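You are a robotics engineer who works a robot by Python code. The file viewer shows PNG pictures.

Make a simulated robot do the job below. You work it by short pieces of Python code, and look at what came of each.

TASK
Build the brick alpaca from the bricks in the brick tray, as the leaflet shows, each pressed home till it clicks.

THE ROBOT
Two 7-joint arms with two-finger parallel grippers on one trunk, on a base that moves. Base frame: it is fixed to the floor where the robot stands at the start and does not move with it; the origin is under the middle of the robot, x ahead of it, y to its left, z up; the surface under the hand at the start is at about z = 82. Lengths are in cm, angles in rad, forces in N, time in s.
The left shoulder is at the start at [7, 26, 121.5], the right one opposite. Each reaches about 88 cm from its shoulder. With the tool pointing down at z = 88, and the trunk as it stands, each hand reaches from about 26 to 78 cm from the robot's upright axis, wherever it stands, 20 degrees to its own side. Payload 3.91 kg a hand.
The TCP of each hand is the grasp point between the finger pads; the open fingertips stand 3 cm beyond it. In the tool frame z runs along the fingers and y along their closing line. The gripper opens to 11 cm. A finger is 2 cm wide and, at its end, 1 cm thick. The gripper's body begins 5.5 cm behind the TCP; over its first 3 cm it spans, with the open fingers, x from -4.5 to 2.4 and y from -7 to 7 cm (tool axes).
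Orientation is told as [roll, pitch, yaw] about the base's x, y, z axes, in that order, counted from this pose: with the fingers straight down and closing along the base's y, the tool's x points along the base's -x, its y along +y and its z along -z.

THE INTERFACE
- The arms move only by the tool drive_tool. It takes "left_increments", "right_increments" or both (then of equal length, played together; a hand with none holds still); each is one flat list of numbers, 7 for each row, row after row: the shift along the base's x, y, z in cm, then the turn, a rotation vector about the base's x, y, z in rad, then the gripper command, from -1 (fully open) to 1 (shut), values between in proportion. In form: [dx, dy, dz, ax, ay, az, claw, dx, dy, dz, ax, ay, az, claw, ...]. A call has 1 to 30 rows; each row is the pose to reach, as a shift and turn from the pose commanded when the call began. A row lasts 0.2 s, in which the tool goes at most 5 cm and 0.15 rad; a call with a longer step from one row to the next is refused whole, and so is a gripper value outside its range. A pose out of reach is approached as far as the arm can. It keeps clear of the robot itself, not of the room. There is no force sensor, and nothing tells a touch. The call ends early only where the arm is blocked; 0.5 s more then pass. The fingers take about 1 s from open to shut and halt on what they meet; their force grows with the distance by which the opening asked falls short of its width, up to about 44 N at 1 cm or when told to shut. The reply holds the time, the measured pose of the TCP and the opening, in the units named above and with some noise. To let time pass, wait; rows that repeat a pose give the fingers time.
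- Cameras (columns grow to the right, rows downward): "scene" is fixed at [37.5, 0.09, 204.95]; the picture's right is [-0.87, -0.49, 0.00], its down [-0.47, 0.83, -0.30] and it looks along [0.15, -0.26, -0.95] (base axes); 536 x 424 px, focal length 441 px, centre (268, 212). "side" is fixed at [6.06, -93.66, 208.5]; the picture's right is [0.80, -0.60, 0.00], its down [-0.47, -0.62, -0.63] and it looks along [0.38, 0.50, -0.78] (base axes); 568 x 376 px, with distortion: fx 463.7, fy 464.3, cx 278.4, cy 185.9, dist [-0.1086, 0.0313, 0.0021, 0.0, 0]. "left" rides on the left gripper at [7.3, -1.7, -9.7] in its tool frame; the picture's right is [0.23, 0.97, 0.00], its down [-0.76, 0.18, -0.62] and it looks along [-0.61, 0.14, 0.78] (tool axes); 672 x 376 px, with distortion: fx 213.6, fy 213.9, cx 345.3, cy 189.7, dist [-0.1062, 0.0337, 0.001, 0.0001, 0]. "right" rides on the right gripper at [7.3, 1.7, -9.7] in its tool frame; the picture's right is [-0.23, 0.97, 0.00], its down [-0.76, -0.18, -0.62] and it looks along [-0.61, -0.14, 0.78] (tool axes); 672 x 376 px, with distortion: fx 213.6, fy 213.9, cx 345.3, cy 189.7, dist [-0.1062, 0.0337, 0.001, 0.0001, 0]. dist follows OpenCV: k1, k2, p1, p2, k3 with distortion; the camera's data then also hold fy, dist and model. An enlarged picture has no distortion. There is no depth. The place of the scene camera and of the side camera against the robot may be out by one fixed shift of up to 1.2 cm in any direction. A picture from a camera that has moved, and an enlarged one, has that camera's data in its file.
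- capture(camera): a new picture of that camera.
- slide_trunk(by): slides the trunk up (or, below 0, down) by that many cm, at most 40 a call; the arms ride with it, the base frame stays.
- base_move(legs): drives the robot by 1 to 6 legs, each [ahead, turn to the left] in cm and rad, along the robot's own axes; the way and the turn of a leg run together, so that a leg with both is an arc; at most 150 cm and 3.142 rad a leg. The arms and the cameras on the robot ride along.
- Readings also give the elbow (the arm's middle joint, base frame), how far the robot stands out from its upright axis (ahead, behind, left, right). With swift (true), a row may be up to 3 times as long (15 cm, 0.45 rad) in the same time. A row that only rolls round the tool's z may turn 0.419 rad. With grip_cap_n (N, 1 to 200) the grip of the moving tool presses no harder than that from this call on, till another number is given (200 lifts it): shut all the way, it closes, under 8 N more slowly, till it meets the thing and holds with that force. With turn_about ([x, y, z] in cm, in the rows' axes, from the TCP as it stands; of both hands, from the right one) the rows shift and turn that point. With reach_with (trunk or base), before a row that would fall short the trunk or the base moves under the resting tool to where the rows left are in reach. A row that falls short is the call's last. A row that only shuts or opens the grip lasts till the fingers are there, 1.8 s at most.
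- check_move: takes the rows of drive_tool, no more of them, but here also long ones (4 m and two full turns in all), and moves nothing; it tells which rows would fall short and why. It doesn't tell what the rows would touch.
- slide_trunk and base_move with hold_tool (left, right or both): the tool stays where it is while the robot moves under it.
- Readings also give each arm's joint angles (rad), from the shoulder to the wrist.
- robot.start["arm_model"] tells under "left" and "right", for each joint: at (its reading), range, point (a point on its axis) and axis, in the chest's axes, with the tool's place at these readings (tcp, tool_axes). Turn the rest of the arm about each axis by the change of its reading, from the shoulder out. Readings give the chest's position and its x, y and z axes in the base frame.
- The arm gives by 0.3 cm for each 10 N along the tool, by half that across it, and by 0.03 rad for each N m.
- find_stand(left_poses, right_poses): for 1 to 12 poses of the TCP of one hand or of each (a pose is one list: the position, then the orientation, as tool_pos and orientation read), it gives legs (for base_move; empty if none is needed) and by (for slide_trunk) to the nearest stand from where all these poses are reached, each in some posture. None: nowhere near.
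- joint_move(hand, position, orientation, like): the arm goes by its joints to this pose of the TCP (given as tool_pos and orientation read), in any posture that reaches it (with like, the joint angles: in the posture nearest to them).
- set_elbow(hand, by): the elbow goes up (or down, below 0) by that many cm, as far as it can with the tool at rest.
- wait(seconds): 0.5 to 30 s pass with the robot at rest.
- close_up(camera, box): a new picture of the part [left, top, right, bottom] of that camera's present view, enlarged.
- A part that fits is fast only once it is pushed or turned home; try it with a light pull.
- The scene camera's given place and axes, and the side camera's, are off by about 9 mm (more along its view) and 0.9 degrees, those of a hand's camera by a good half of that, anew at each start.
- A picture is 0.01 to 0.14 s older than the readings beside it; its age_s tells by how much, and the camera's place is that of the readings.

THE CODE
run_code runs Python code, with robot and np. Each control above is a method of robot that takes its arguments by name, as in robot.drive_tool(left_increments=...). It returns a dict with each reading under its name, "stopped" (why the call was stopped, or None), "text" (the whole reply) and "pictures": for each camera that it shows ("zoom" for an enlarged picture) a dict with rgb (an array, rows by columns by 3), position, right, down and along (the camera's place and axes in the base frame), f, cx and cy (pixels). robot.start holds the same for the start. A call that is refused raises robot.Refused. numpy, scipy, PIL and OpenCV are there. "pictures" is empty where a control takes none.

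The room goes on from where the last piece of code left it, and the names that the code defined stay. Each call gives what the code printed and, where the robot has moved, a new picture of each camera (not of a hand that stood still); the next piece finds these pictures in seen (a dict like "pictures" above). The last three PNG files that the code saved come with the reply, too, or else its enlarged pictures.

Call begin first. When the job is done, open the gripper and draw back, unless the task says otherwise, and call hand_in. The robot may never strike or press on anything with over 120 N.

Request:
begin()

```text
The code runs in /workdir/runs/start0.
t: 0.0
left_tool_pos: [42.76, 42.96, 111.95]
left_orientation: [-0.001, 0.001, 0.0]
left_width: 10.98
left_joint angles: [-0.524, 2.238, 0.641, 2.03, -1.304, 0.503, 2.477]
left_elbow: [21.74, 54.57, 141.67]
right_tool_pos: [45.41, -33.83, 107.67]
right_orientation: [-0.001, 0.001, 0.0]
right_width: 10.99
right_joint angles: [2.143, 0.85, -1.939, 2.072, -1.459, 0.358, 2.744]
right_elbow: [30.29, -52.64, 135.2]
trunk travel left (down, up): [-72.5, 21.5]
robot x, y, heading: [-0.07, 0.11, 0.002]
stands out: [50.4, 28.4, 63.0, 60.0]
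chest position: [0.07, 0.12, 121.45]
chest axes: [[1.0, 0.0, -0.0001], [0.0, 1.0, 0.0], [0.0001, 0.0, 1.0]]
at 0 s; pictures: scene, right, left, side
```

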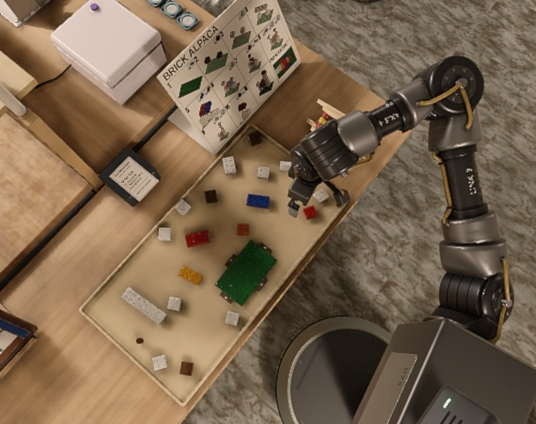

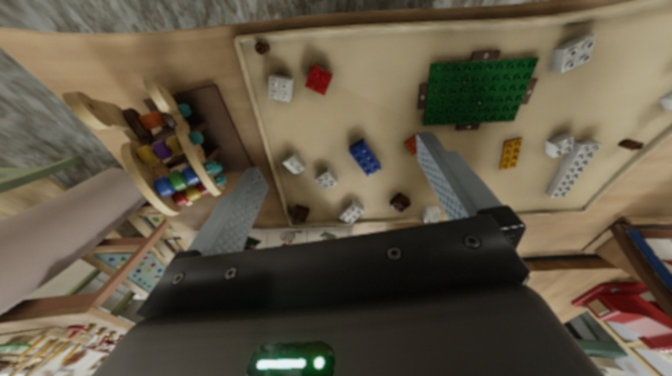

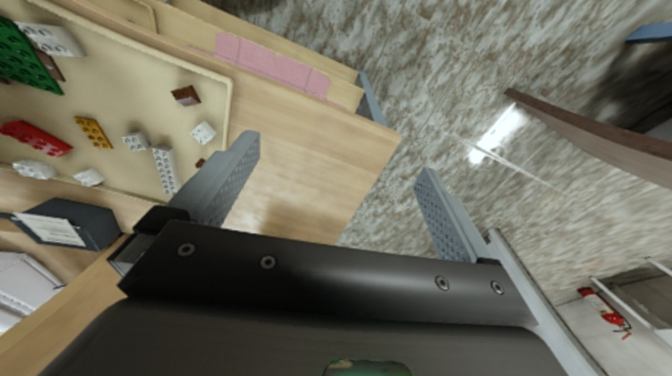

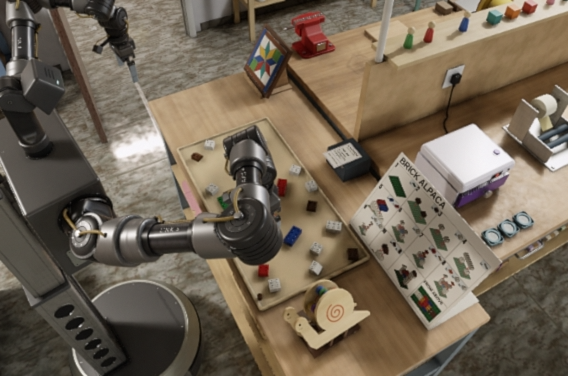

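```python
import numpy as np
from PIL import Image
r=robot.close_up(camera="scene",box=[150,0,310,160])
r=robot.close_up(camera="side",box=[340,145,510,335])
r=robot.close_up(camera="scene",box=[70,110,360,410])
print(r['text'])
print(robot.start.keys())
print({k:(v if k!='rgb' else v.shape) for k,v in r['pictures']['zoom'].items()})
```

```text
1.41 times; it has an f, cx and cy of its own
dict_keys(['stopped', 'text', 't', 'left_tool_pos', 'left_orientation', 'left_width', 'left_joint angles', 'left_elbow', 'right_tool_pos', 'right_orientation', 'right_width', 'right_joint angles', 'right_elbow', 'trunk travel left (down, up)', 'robot x, y, heading', 'stands out', 'chest position', 'chest axes', 'pictures', 'arm_model'])
{'position': array([3.7500e+01, 9.0000e-02, 2.0495e+02]), 'right': array([-0.8719, -0.4896,  0.    ]), 'down': array([-0.4676,  0.8327, -0.2966]), 'along': array([ 0.1452, -0.2587, -0.955 ]), 'f': 622.7, 'cx': 342.9, 'cy': 144.2, 'age_s': 0.112, 'rgb': (424, 536, 3)}
at 0 s; pictures: 002_zoom.png, 003_zoom.png, 004_zoom.png
```

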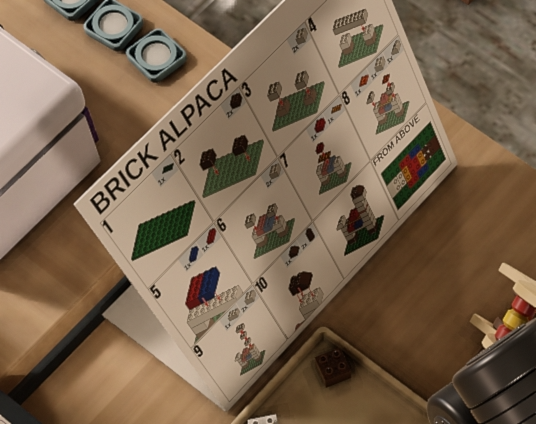

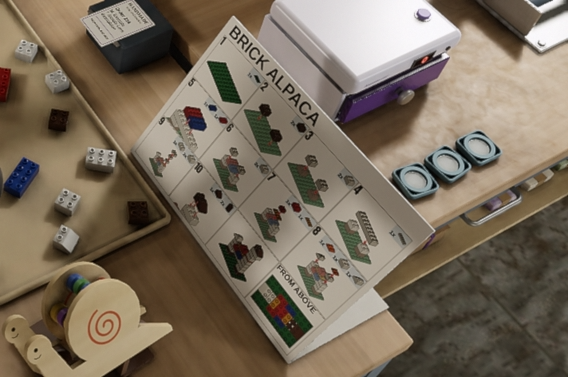

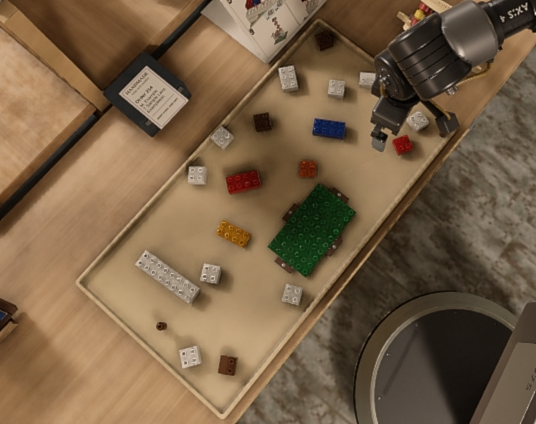

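```python
import cv2
def zoom(cam,box):
    r=robot.close_up(camera=cam,box=[int(b) for b in box])
    return r['pictures']['zoom']
def save(name,a):
    Image.fromarray(np.ascontiguousarray(a)).save(name)
# mosaic at 6x of scene leaflet
def mosaic(cam,x0,y0,nx,ny):
    W,H={'scene':(536,424),'side':(568,376),'left':(672,376),'right':(672,376)}[cam]
    w=W//6;h=H//6
    rows=[]
    zs=[]
    for j in range(ny):
        for i in range(nx):
            zs.append(zoom(cam,[x0+i*w,y0+j*h,x0+(i+1)*w,y0+(j+1)*h]))
    return zs
zs=mosaic('scene',150,0,2,2)
for z in zs: print({k:(v if k!='rgb' else v.shape) for k,v in z.items()})
m=np.vstack([np.hstack([zs[0]['rgb'],zs[1]['rgb']]),np.hstack([zs[2]['rgb'],zs[3]['rgb']])])
save('m1.png',m)
zs2=mosaic('side',340,148,2,3)
m=np.vstack([np.hstack([zs2[2*j]['rgb'],zs2[2*j+1]['rgb']]) for j in range(3)])
save('m2.png',m)
```

```text
{'position': array([3.7500e+01, 9.0000e-02, 2.0495e+02]), 'right': array([-0.8719, -0.4896,  0.    ]), 'down': array([-0.4676,  0.8327, -0.2966]), 'along': array([ 0.1452, -0.2587, -0.955 ]), 'f': 2653.2, 'cx': 710.7, 'cy': 1276.8, 'age_s': 0.112, 'rgb': (424, 536, 3)}
{'position': array([3.7500e+01, 9.0000e-02, 2.0495e+02]), 'right': array([-0.8719, -0.4896,  0.    ]), 'down': array([-0.4676,  0.8327, -0.2966]), 'along': array([ 0.1452, -0.2587, -0.955 ]), 'f': 2653.2, 'cx': 174.7, 'cy': 1276.8, 'age_s': 0.112, 'rgb': (424, 536, 3)}
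{'position': array([3.7500e+01, 9.0000e-02, 2.0495e+02]), 'right': array([-0.8719, -0.4896,  0.    ]), 'down': array([-0.4676,  0.8327, -0.2966]), 'along': array([ 0.1452, -0.2587, -0.955 ]), 'f': 2653.2, 'cx': 710.7, 'cy': 856.4, 'age_s': 0.112, 'rgb': (424, 536, 3)}
{'position': array([3.7500e+01, 9.0000e-02, 2.0495e+02]), 'right': array([-0.8719, -0.4896,  0.    ]), 'down': array([-0.4676,  0.8327, -0.2966]), 'along': array([ 0.1452, -0.2587, -0.955 ]), 'f': 2653.2, 'cx': 174.7, 'cy': 856.4, 'age_s': 0.112, 'rgb': (424, 536, 3)}
at 0 s; pictures: m1.png, m2.png
```

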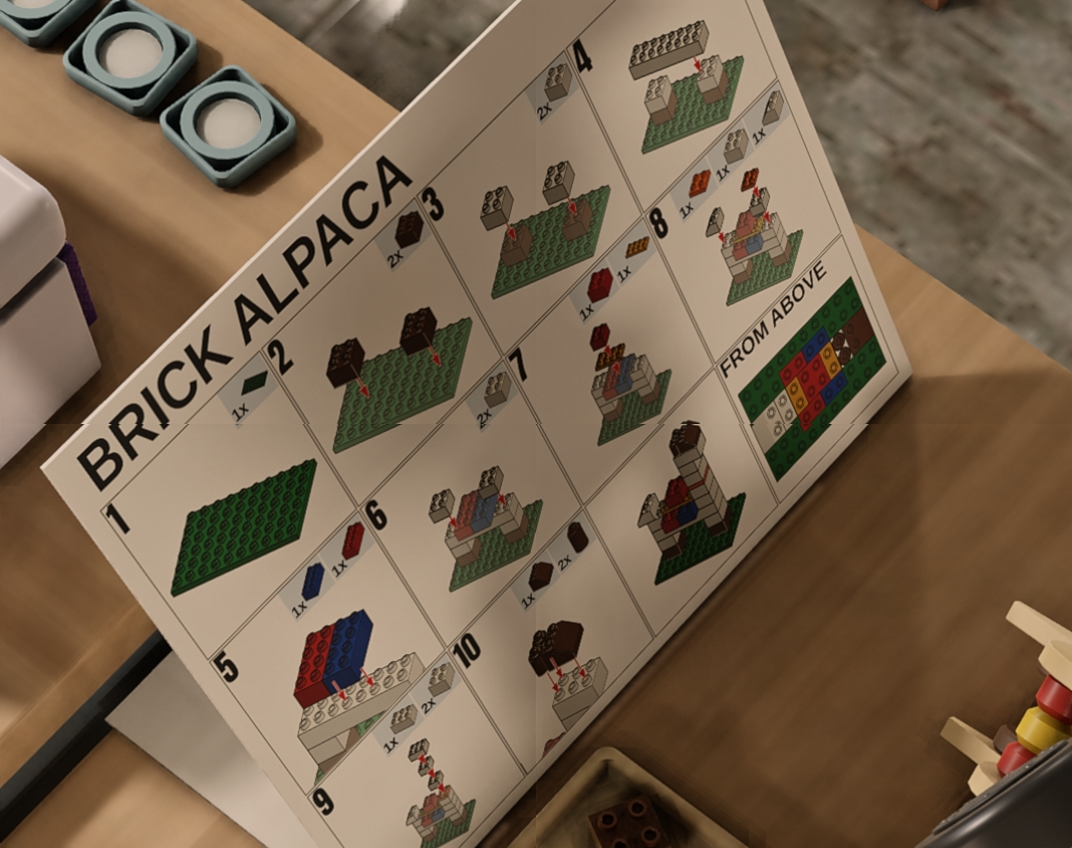

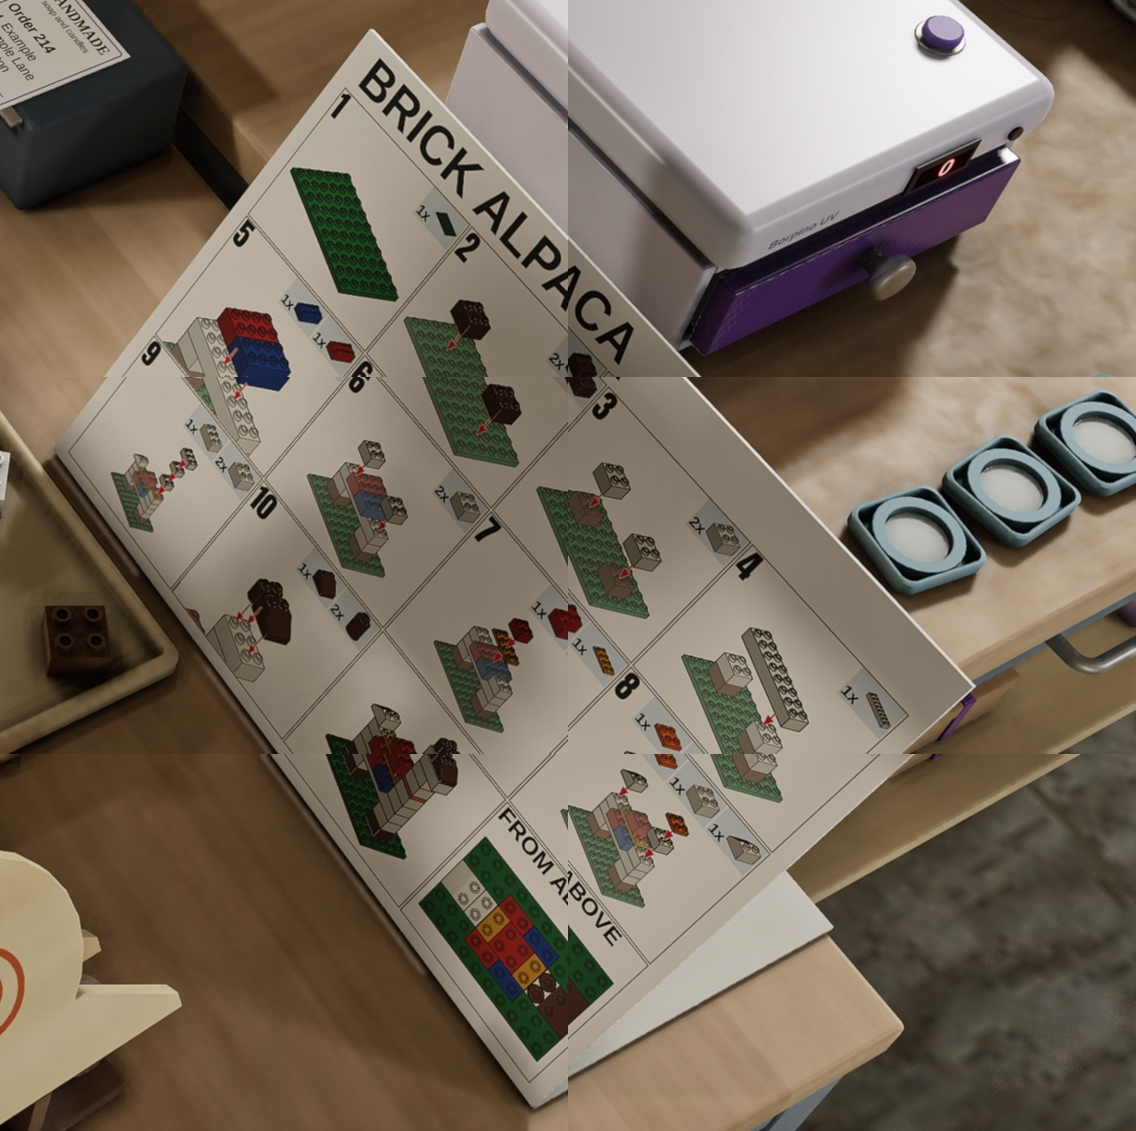

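```python
src = r'''
import numpy as np, cv2
from PIL import Image
from scipy.spatial.transform import Rotation as Rot
def Kd(p):
    K=np.array([[p['f'],0,p['cx']],[0,p.get('fy',p['f']),p['cy']],[0,0,1.]])
    d=np.array(p.get('dist',[0,0,0,0,0]),float)
    return K,d
def camR(p):
    R=np.array([p['right'],p['down'],p['along']],float)
    U,S,V=np.linalg.svd(R); return U@V
def ray(p,uv):
    K,d=Kd(p)
    n=cv2.undistortPointsIter(np.array(uv,float).reshape(-1,1,2),K,d,None,None,(3,50,1e-9)).reshape(-1,2)
    v=np.c_[n,np.ones(len(n))]@camR(p)
    return v/np.linalg.norm(v,axis=1)[:,None]
def onz(p,uv,z):
    v=ray(p,uv); o=np.array(p['position'],float)
    return np.squeeze(o+v*((z-o[2])/v[:,2])[:,None])
def proj(p,X):
    K,d=Kd(p)
    c=(np.array(X,float).reshape(-1,3)-np.array(p['position']))@camR(p).T
    return np.squeeze(cv2.projectPoints(c,np.zeros(3),np.zeros(3),K,d)[0])
def tri(obs):
    A=np.zeros((3,3));b=np.zeros(3)
    for p,uv in obs:
        v=ray(p,uv)[0];M=np.eye(3)-np.outer(v,v);A+=M;b+=M@np.array(p['position'])
    X=np.linalg.solve(A,b)
    return X,[float(np.linalg.norm(np.cross(ray(p,uv)[0],X-p['position']))) for p,uv in obs]
R0=np.diag([-1.,1,-1])
def Rtool(rpy): return Rot.from_euler('xyz',rpy).as_matrix()@R0
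def rpy_of(R): return Rot.from_matrix(R@R0.T).as_euler('xyz')
def save(name,a): Image.fromarray(np.ascontiguousarray(a)).save(name)
'''
open('h1.py','w').write(src); exec(src)
np.set_printoptions(precision=2,suppress=True,linewidth=150)
P=robot.start['pictures']
for k in P: print(k,{a:b for a,b in P[k].items() if a!='rgb'})
print(robot.start['arm_model'])
sc,sd=P['scene'],P['side']
for a,b in [((156.8,77),(402,153)),((217,154),(349,223)),((301.6,62.6),(428,330))]:
    print(tri([(sc,a),(sd,b)]))
print(onz(sc,[(80,311),(183,405),(250,124)],84))
print(tri([(sc,(254,139)),(sd,(353,253))]))
print(tri([(sc,(258,201)),(sd,(292,235))]))
print(tri([(sc,(186,368)),(sd,(196,156))]))
print(onz(sc,[(246,273)],83))
```

```text
scene {'position': array([ 37.5 ,   0.09, 204.95]), 'right': array([-0.87, -0.49,  0.  ]), 'down': array([-0.47,  0.83, -0.3 ]), 'along': array([ 0.15, -0.26, -0.95]), 'f': 440.6, 'cx': 268.0, 'cy': 212.0, 'age_s': 0.112}
right {'position': array([ 38.02, -32.09, 117.34]), 'right': array([0.23, 0.97, 0.  ]), 'down': array([ 0.76, -0.18,  0.62]), 'along': array([ 0.61, -0.14, -0.78]), 'f': 213.6, 'cx': 345.3, 'cy': 189.7, 'fy': 213.9, 'dist': array([-0.11,  0.03,  0.  ,  0.  ,  0.  ]), 'model': 'radial', 'age_s': 0.111}
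left {'position': array([ 35.53,  41.2 , 121.9 ]), 'right': array([-0.23,  0.97, -0.  ]), 'down': array([0.76, 0.18, 0.62]), 'along': array([ 0.61,  0.14, -0.78]), 'f': 213.6, 'cx': 345.3, 'cy': 189.7, 'fy': 213.9, 'dist': array([-0.11,  0.03,  0.  ,  0.  ,  0.  ]), 'model': 'radial', 'age_s': 0.124}
side {'position': array([  6.06, -93.66, 208.5 ]), 'right': array([ 0.8, -0.6,  0. ]), 'down': array([-0.47, -0.62, -0.63]), 'along': array([ 0.38,  0.5 , -0.78]), 'f': 463.7, 'cx': 278.4, 'cy': 185.9, 'fy': 464.3, 'dist': array([-0.11,  0.03,  0.  ,  0.  ,  0.  ]), 'model': 'radial', 'age_s': 0.113}
{'left': {'at': [-0.52342, 2.23664, 0.64106, 2.03017, -1.30341, 0.50335, 2.47662], 'range': [[-1.15192, 2.96706], [-0.40143, 2.56563], [-2.56563, 2.56563], [0.03491, 2.51327], [-1.46608, 1.46608], [-2.00713, 2.00713], [-3.00197, 3.00197]], 'point': [[6.98, 18.78, 0.01], [6.98, 26.01, 0.01], [10.49, 34.94, 6.08], [21.55, 54.62, 20.28], [39.83, 40.52, 16.41], [42.78, 42.83, 9.62], [42.78, 42.83, 4.12]], 'axis': [[0.0, -1.0, 0.0], [0.8662, 0.0, -0.4997], [-0.3087, -0.7864, -0.5351], [0.203, 0.4951, -0.8448], [-0.6888, -0.541, -0.4826], [-0.6176, 0.7865, -0.0002], [-0.0003, 0.0, 1.0]], 'slides': [False, False, False, False, False, False, False], 'tcp': [42.78, 42.83, -9.38], 'tool_axes': [[-1.0, -0.0007, -0.0003], [-0.0007, 1.0, 0.0], [0.0003, 0.0, -1.0]]}, 'right': {'at': [2.14292, 0.84998, -1.93871, 2.07223, -1.45997, 0.35814, 2.74418], 'range': [[-1.15192, 2.96706], [-0.40143, 2.56563], [-2.56563, 2.56563], [0.03491, 2.51327], [-1.46608, 1.46608], [-2.00713, 2.00713], [-3.00197, 3.00197]], 'point': [[6.98, -18.78, 0.01], [6.98, -26.02, 0.01], [13.28, -34.55, 4.06], [30.41, -52.54, 13.77], [42.85, -32.75, 12.44], [45.36, -33.81, 5.18], [45.36, -33.81, -0.32]], 'axis': [[0.0, -1.0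, 0.0], [0.5415, 0.0, -0.8407], [0.5548, -0.7513, 0.3574], [-0.2781, 0.2374, 0.9308], [0.8635, -0.3627, 0.3505], [0.3875, 0.9219, -0.0005], [-0.0002, -0.0005, -1.0]], 'slides': [False, False, False, False, False, False, False], 'tcp': [45.35, -33.81, -13.82], 'tool_axes': [[-1.0, 0.0005, 0.0002], [0.0005, 1.0, -0.0005], [-0.0002, -0.0005, -1.0]]}}
(array([ 91.87, -42.16, 109.97]), [1.3506290721711218, 1.3506290721711331])
(array([ 76.52, -40.27,  84.8 ]), [1.3245864147393052, 1.3245864147393267])
(array([ 69.66, -80.57,  84.84]), [1.20311210300486, 1.203112103004834])
[[ 86.3   16.35  84.  ]
 [ 49.61  22.45  84.  ]
 [ 74.53 -54.59  84.  ]]
(array([ 69.33, -49.63,  85.63]), [1.162403246244018, 1.162403246243994])
(array([ 58.51, -33.25,  85.66]), [1.2614834014568086, 1.2614834014568075])
(array([52.23, 14.96, 84.47]), [1.4517595104417143, 1.4517595104417187])
[ 52.68 -14.47  83.  ]
at 0 s; pictures: none, as the robot has not moved
```

```python
src = r'''
S={}
def upd(r):
    S['r']=r
    return r
def meas(h,r=None):
    r=r or S['r']
    return np.array(r[h+'_tool_pos'],float),Rtool(r[h+'_orientation'])
CMD={}
def sync(h,g=None):
    p,R=meas(h)
    CMD[h]=dict(p=p,R=R,g=CMD.get(h,{}).get('g',-1) if g is None else g)
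def g_of(w): return float(np.clip(1-2*w/11.0,-1,1))
def rows_to(h,wps,step=4.0,astep=0.12):
    c=CMD[h]; p,R,g=c['p'],c['R'],c['g']; out=[]
    for wp in wps:
        p1=np.array(wp.get('p',p),float);R1=wp.get('R',R);g1=wp.get('g',g)
        rv=Rot.from_matrix(R1@R.T).as_rotvec()
        n=max(1,int(np.ceil(np.linalg.norm(p1-p)/wp.get('step',step)-1e-9)),int(np.ceil(np.linalg.norm(rv)/astep)))
        for i in range(1,n+1):
            out.append((p+(p1-p)*i/n,Rot.from_rotvec(rv*i/n).as_matrix()@R,g1))
        for i in range(wp.get('hold',0)): out.append((p1,R1,g1))
        p,R,g=p1,R1,g1
    return out
def flat(h,rows):
    c=CMD[h];f=[]
    for p,R,g in rows:
        f+=list(p-c['p'])+list(Rot.from_matrix(R@c['R'].T).as_rotvec())+[g]
    return [float(x) for x in f]
def check(h,wps):
    rows=rows_to(h,wps,step=15,astep=0.4)
    return robot.check_move(**{h+'_increments':flat(h,rows)})['text']
def go(h,wps,step=4.0,quiet=False,**kw):
    if isinstance(wps,dict): wps=[wps]
    rows=rows_to(h,wps,step)
    while rows:
        ch,rows=rows[:30],rows[30:]
        r=upd(robot.drive_tool(**{h+'_increments':flat(h,ch)},**kw))
        CMD[h]=dict(p=ch[-1][0],R=ch[-1][1],g=ch[-1][2])
        if r['stopped']:
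            print('STOPPED',r['stopped'],'\n',r['text']); raise RuntimeError('stopped')
    p,R=meas(h)
    if not quiet: print(h,'t',r['t'],'pos',p,'err',p-CMD[h]['p'],'rerr(mrad)',Rot.from_matrix(R@CMD[h]['R'].T).as_rotvec()*1000,'w',r[h+'_width'])
    return r
def zoom(cam,box):
    r=robot.close_up(camera=cam,box=[int(round(b)) for b in box])
    return r['pictures']['zoom']
def cap(cam):
    r=robot.capture(camera=cam)
    return r['pictures'][cam]
'''
open('h2.py','w').write(src); exec(src)
upd(robot.start)
for h in ['left','right']:
    sync(h,-1); CMD[h]['R']=R0.copy()
Rl=Rtool([0,-0.62,-0.1])
wps=[dict(p=[55,-45,116]),dict(p=[70,-60,110],R=Rl)]
print(check('right',wps))
r=go('right',wps)
print(r['text'])
```

```text
every row is in reach
right t 3.5 pos [ 69.99 -59.75 109.94] err [-0.01  0.25 -0.06] rerr(mrad) [-3.14  1.31  1.68] w 10.99
t: 3.5
left_tool_pos: [42.78, 42.96, 111.94]
left_orientation: [-0.001, 0.001, 0.0]
left_width: 10.98
left_joint angles: [-0.522, 2.238, 0.641, 2.028, -1.304, 0.506, 2.475]
left_elbow: [21.52, 54.62, 141.72]
right_tool_pos: [69.99, -59.75, 109.94]
right_orientation: [-0.004, -0.619, -0.096]
right_width: 10.99
right_joint angles: [2.023, 0.887, -2.176, 0.983, -0.892, 0.229, 1.881]
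right_elbow: [31.1, -54.01, 131.29]
right joints allow a turn about the tool's z of: [1.396, -5.061]
trunk travel left (down, up): [-72.5, 21.5]
robot x, y, heading: [-0.07, 0.11, 0.002]
stands out: [73.1, 28.4, 63.0, 66.9]
chest position: [-0.02, 0.07, 121.44]
chest axes: [[1.0, 0.0, -0.0001], [0.0, 1.0, -0.0001], [0.0001, 0.0001, 1.0]]
at 4 s; pictures: scene, right, side
```

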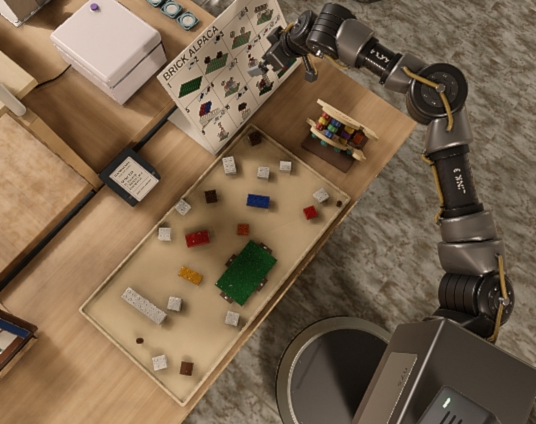

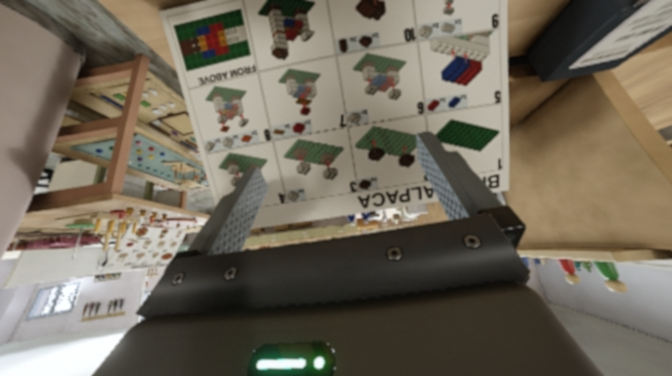

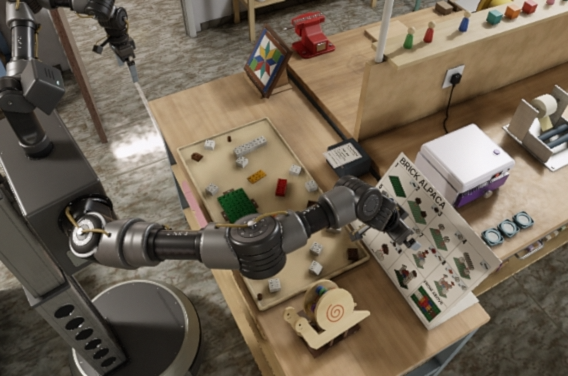

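```python
pr=seen['right']
TL,_=tri([(sc,(156.8,77)),(pr,(509,216))]) if False else (np.array([91.87,-42.16,109.97]),0)
BL=np.array([76.52,-40.27,84.8]);BR=np.array([69.66,-80.57,84.84])
print(proj(pr,[TL,BL,BR,TL+BR-BL]))
def rect(z,O,U,V,W,H):
    u,v=np.meshgrid((np.arange(W)+.5)/W,(np.arange(H)+.5)/H)
    X=O+u[...,None]*U+v[...,None]*V
    c=(X-z['position'])@camR(z).T
    mx=(c[...,0]/c[...,2]*z['f']+z['cx']).astype(np.float32);my=(c[...,1]/c[...,2]*z.get('fy',z['f'])+z['cy']).astype(np.float32)
    return cv2.remap(z['rgb'],mx,my,cv2.INTER_CUBIC)
ims=[]
for c in [(462,62),(378,78),(298,90),(228,105)]:
    a=zoom('right',[c[0]-56,c[1]-50,c[0]+56,c[1]+12])
    b=zoom('right',[c[0]-56,c[1]-10,c[0]+56,c[1]+52])
    print({k:(v if k!='rgb' else v.shape) for k,v in a.items()})
    ims.append(np.vstack([b['rgb'][::-1,::-1],a['rgb'][::-1,::-1]]))
save('a.png',np.hstack(ims[:2]));save('b.png',np.hstack(ims[2:]))
```

```text
[[506.58 201.01]
 [506.56 -59.31]
 [157.52  28.29]
 [231.98 242.05]]
{'position': array([ 58.49, -56.82, 113.6 ]), 'right': array([0.28, 0.95, 0.13]), 'down': array([ 0.24, -0.2 ,  0.95]), 'along': array([ 0.93, -0.24, -0.28]), 'f': 1086.5, 'cx': -304.9, 'cy': 989.0, 'age_s': 0.117, 'rgb': (378, 672, 3)}
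{'position': array([ 58.49, -56.82, 113.6 ]), 'right': array([0.28, 0.95, 0.13]), 'down': array([ 0.24, -0.2 ,  0.95]), 'along': array([ 0.93, -0.24, -0.28]), 'f': 1132.6, 'cx': 149.4, 'cy': 919.4, 'age_s': 0.117, 'rgb': (378, 672, 3)}
{'position': array([ 58.49, -56.82, 113.6 ]), 'right': array([0.28, 0.95, 0.13]), 'down': array([ 0.24, -0.2 ,  0.95]), 'along': array([ 0.93, -0.24, -0.28]), 'f': 1132.6, 'cx': 605.3, 'cy': 850.6, 'age_s': 0.117, 'rgb': (378, 672, 3)}
{'position': array([ 58.49, -56.82, 113.6 ]), 'right': array([0.28, 0.95, 0.13]), 'down': array([ 0.24, -0.2 ,  0.95]), 'along': array([ 0.93, -0.24, -0.28]), 'f': 1112.4, 'cx': 990.9, 'cy': 764.1, 'age_s': 0.117, 'rgb': (378, 672, 3)}
at 4 s; pictures: a.png, b.png
```

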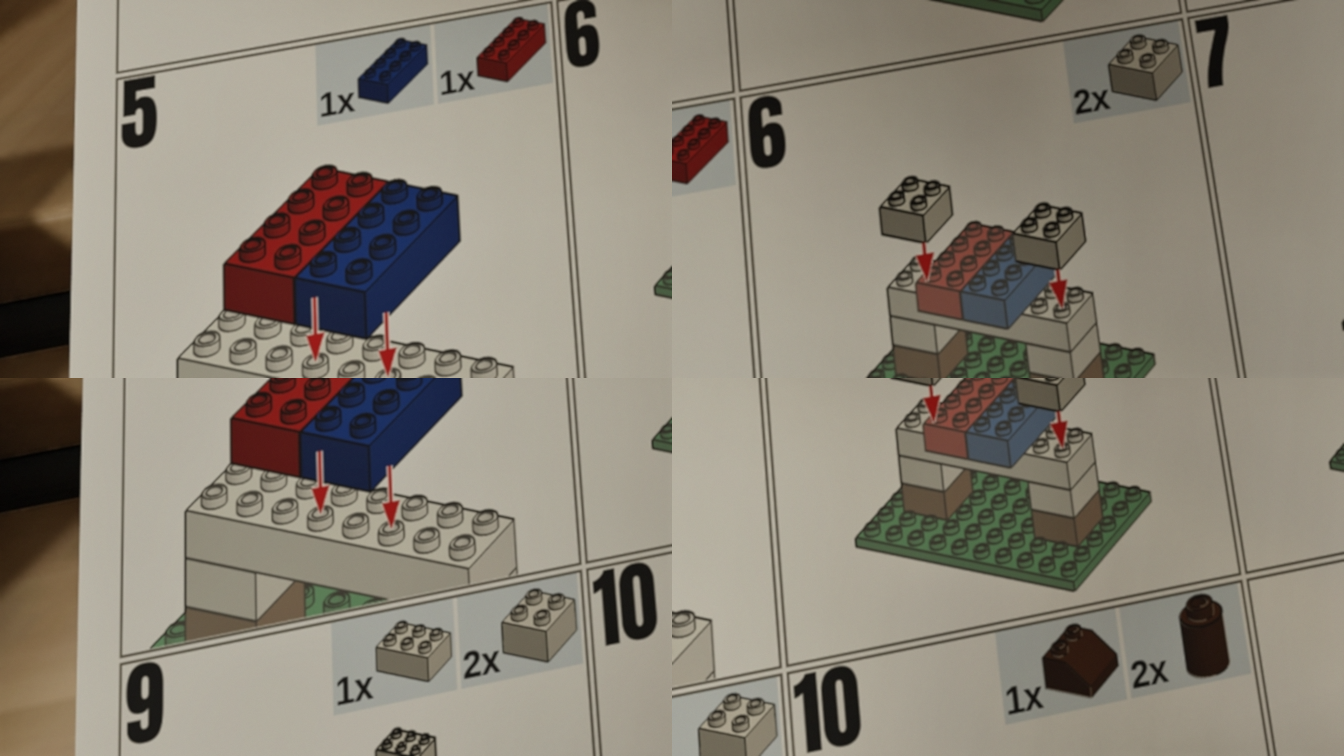

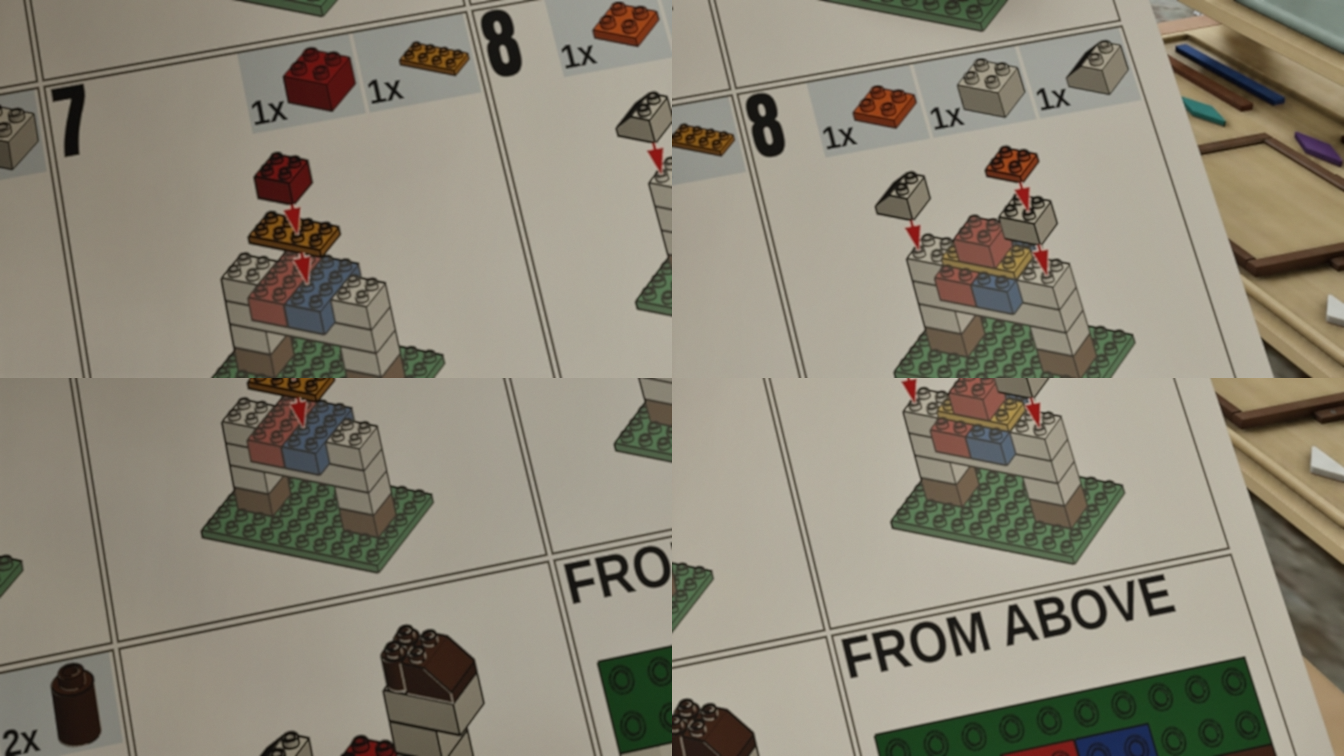

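```python
ims=[]
for c in [(468,135),(386,148),(312,162),(243,172)]:
    a=zoom('right',[c[0]-60,c[1]-30,c[0]+60,c[1]+40])
    ims.append(a['rgb'][::-1,::-1])
save('a.png',np.vstack([np.hstack(ims[:2]),np.hstack(ims[2:])]))
r=go('right',dict(p=[68,-60,102],R=Rtool([0,-0.45,-0.1])))
```

```text
right t 5.3 pos [ 68.02 -59.94 101.95] err [ 0.02  0.06 -0.05] rerr(mrad) [ 3.58 -0.36  2.74] w 10.99
at 5 s; pictures: scene, right, side, a.png
```

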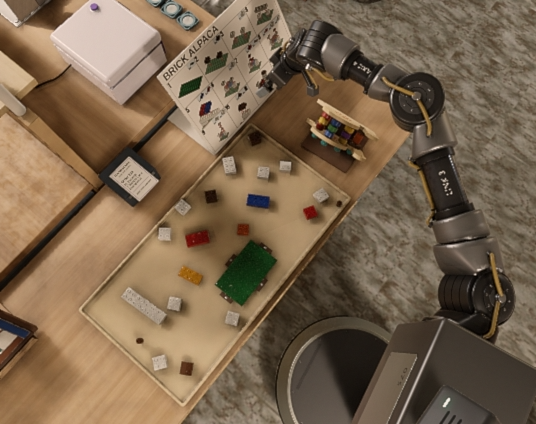

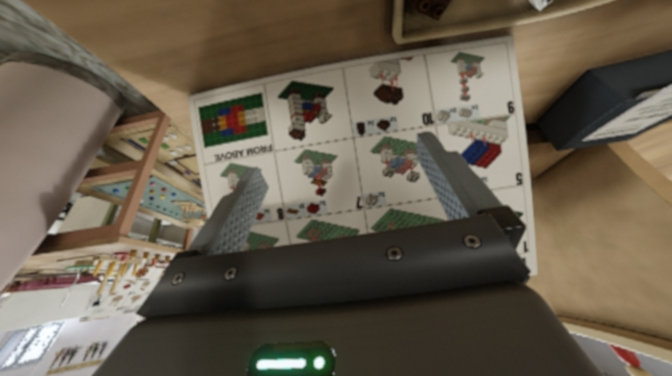

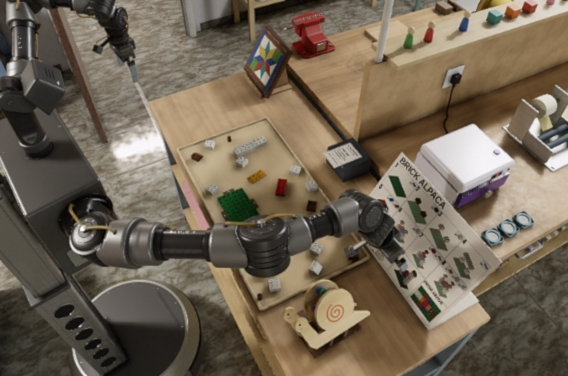

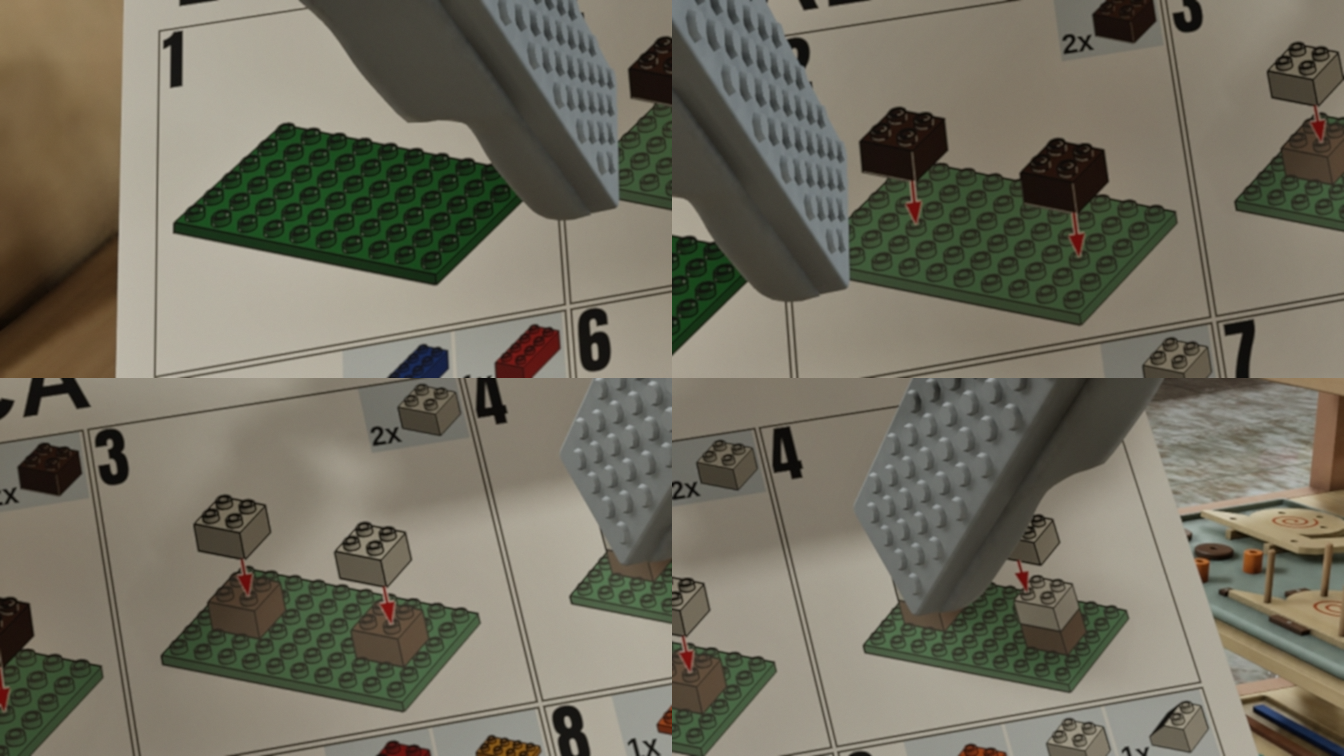

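```python
def up(a,k=1.6): return cv2.resize(a,None,fx=k,fy=k,interpolation=cv2.INTER_CUBIC)
def gam(a,g=0.7): return (255*(a/255.)**g).astype(np.uint8)
ims=[]
for c in [(466,78),(386,90),(306,108),(233,122)]:
    a=zoom('right',[c[0]-56,c[1]-32,c[0]+56,c[1]+32])
    ims.append(up(gam(a['rgb'][::-1,::-1,][:,110:-110]),1.8))
save('a.png',np.hstack(ims[:2]));save('b.png',np.hstack(ims[2:]))
```

```text
at 5 s; pictures: a.png, b.png
```

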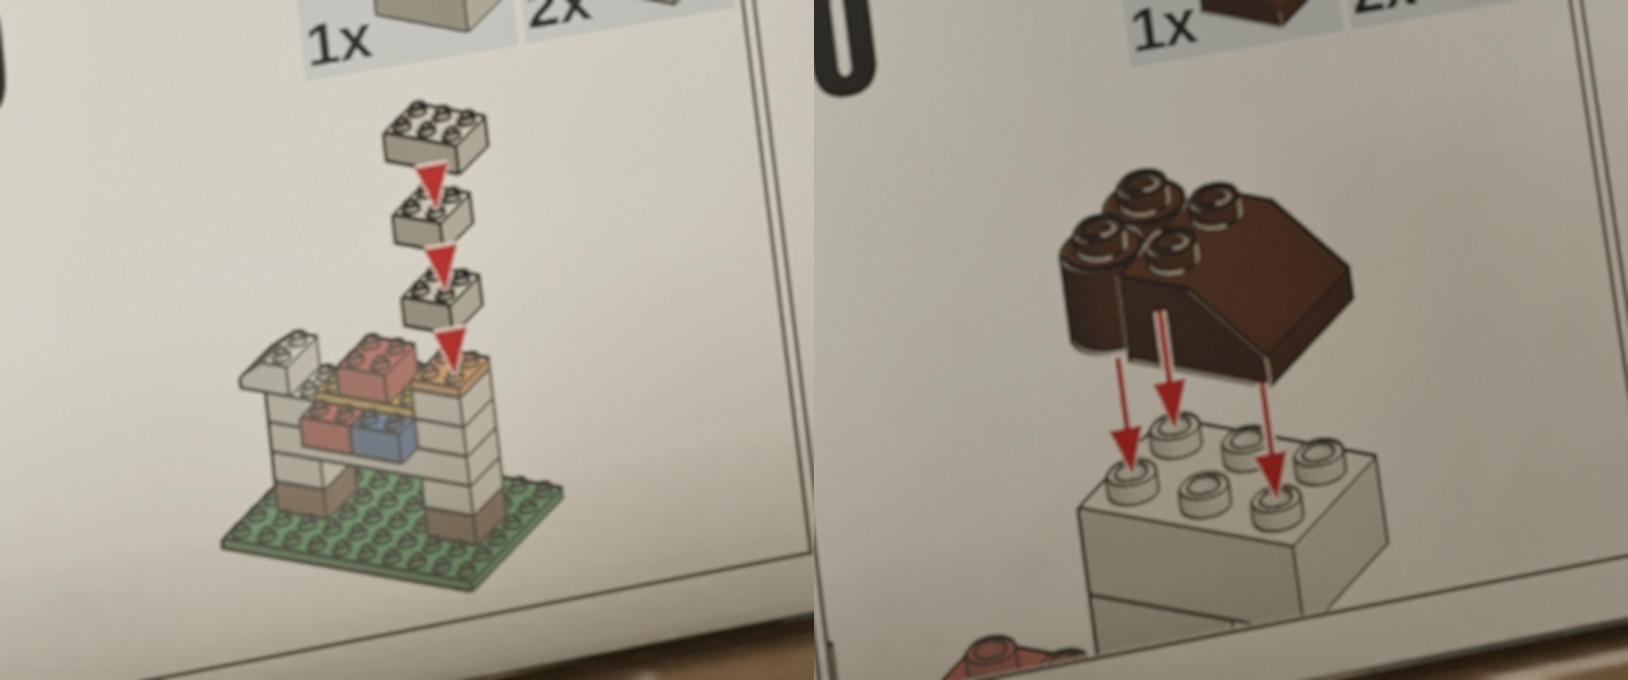

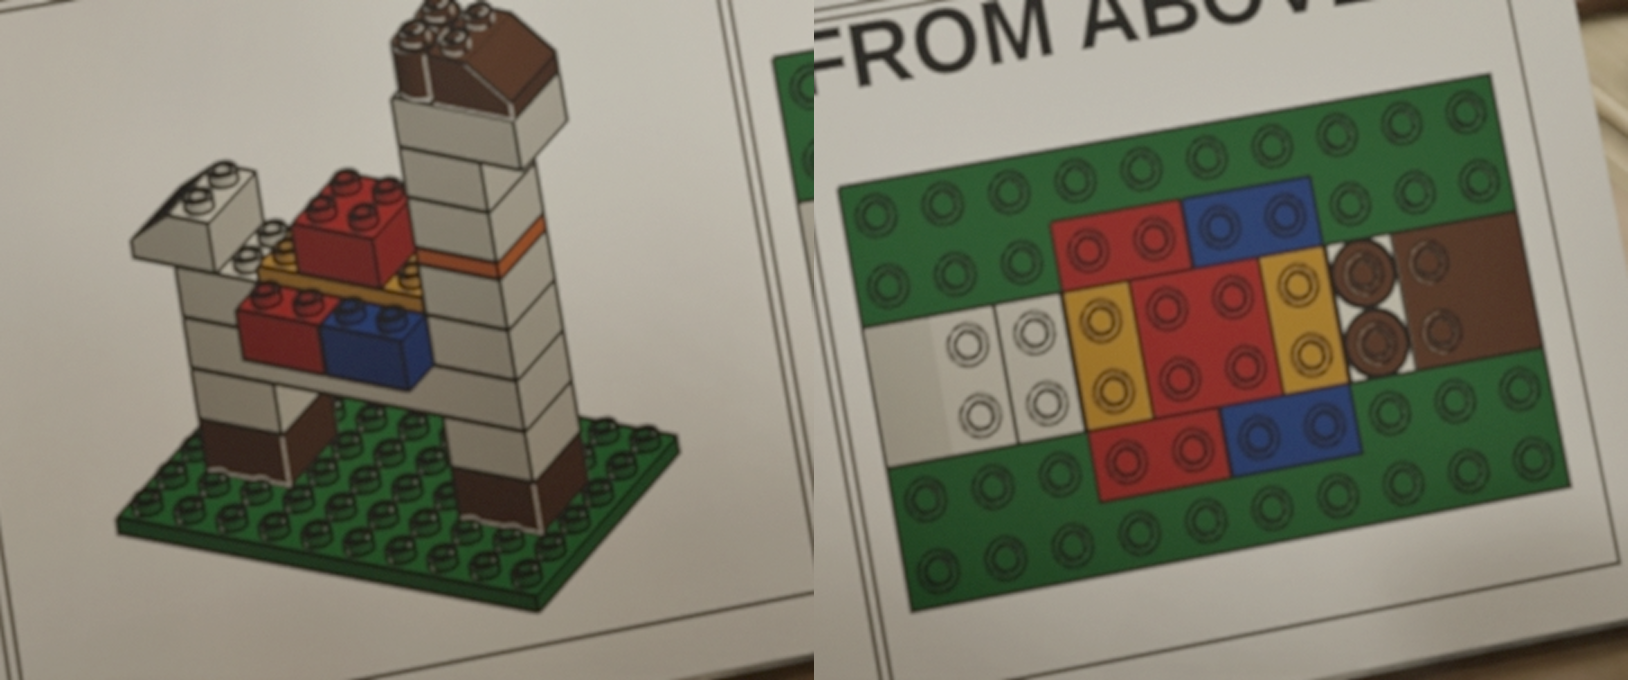

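```python
import time,datetime
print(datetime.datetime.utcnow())
zs=mosaic('scene',170,120,2,2)
save('a.png',gam(np.vstack([np.hstack([zs[0]['rgb'],zs[1]['rgb']]),np.hstack([zs[2]['rgb'],zs[3]['rgb']])]),0.8))
zs=mosaic('scene',110,240,2,2)
save('b.png',gam(np.vstack([np.hstack([zs[0]['rgb'],zs[1]['rgb']]),np.hstack([zs[2]['rgb'],zs[3]['rgb']])]),0.8))
wps=[dict(p=[64,-55,110]),dict(p=[52,-25,108],R=R0),dict(p=[50,-15,98],R=R0)]
print(check('right',wps))
r=go('right',wps)
print(r['text'])
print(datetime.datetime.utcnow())
```

```text
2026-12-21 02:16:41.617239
every row is in reach
right t 9.0 pos [ 50.14 -14.94  98.04] err [0.14 0.06 0.04] rerr(mrad) [-3.  0. -2.] w 10.99
t: 9.0
left_tool_pos: [42.76, 42.97, 111.92]
left_orientation: [-0.001, 0.001, 0.0]
left_width: 10.98
left_joint angles: [-0.529, 2.236, 0.641, 2.032, -1.3, 0.499, 2.478]
left_elbow: [21.87, 54.57, 141.92]
right_tool_pos: [50.14, -14.94, 98.04]
right_orientation: [-0.003, 0.0, -0.002]
right_width: 10.99
right_joint angles: [1.738, 0.379, -1.724, 1.829, -1.445, 0.127, 3.016]
right_elbow: [43.28, -37.14, 127.21]
right joints allow a turn about the tool's z of: [0.0, -6.109]
trunk travel left (down, up): [-72.5, 21.5]
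robot x, y, heading: [-0.07, 0.11, 0.002]
stands out: [54.6, 28.4, 63.1, 43.5]
chest position: [-0.06, 0.03, 121.68]
chest axes: [[1.0, -0.0002, 0.0003], [0.0002, 1.0, -0.0002], [-0.0003, 0.0002, 1.0]]
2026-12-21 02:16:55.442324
at 9 s; pictures: scene, right, side, a.png, b.png
```

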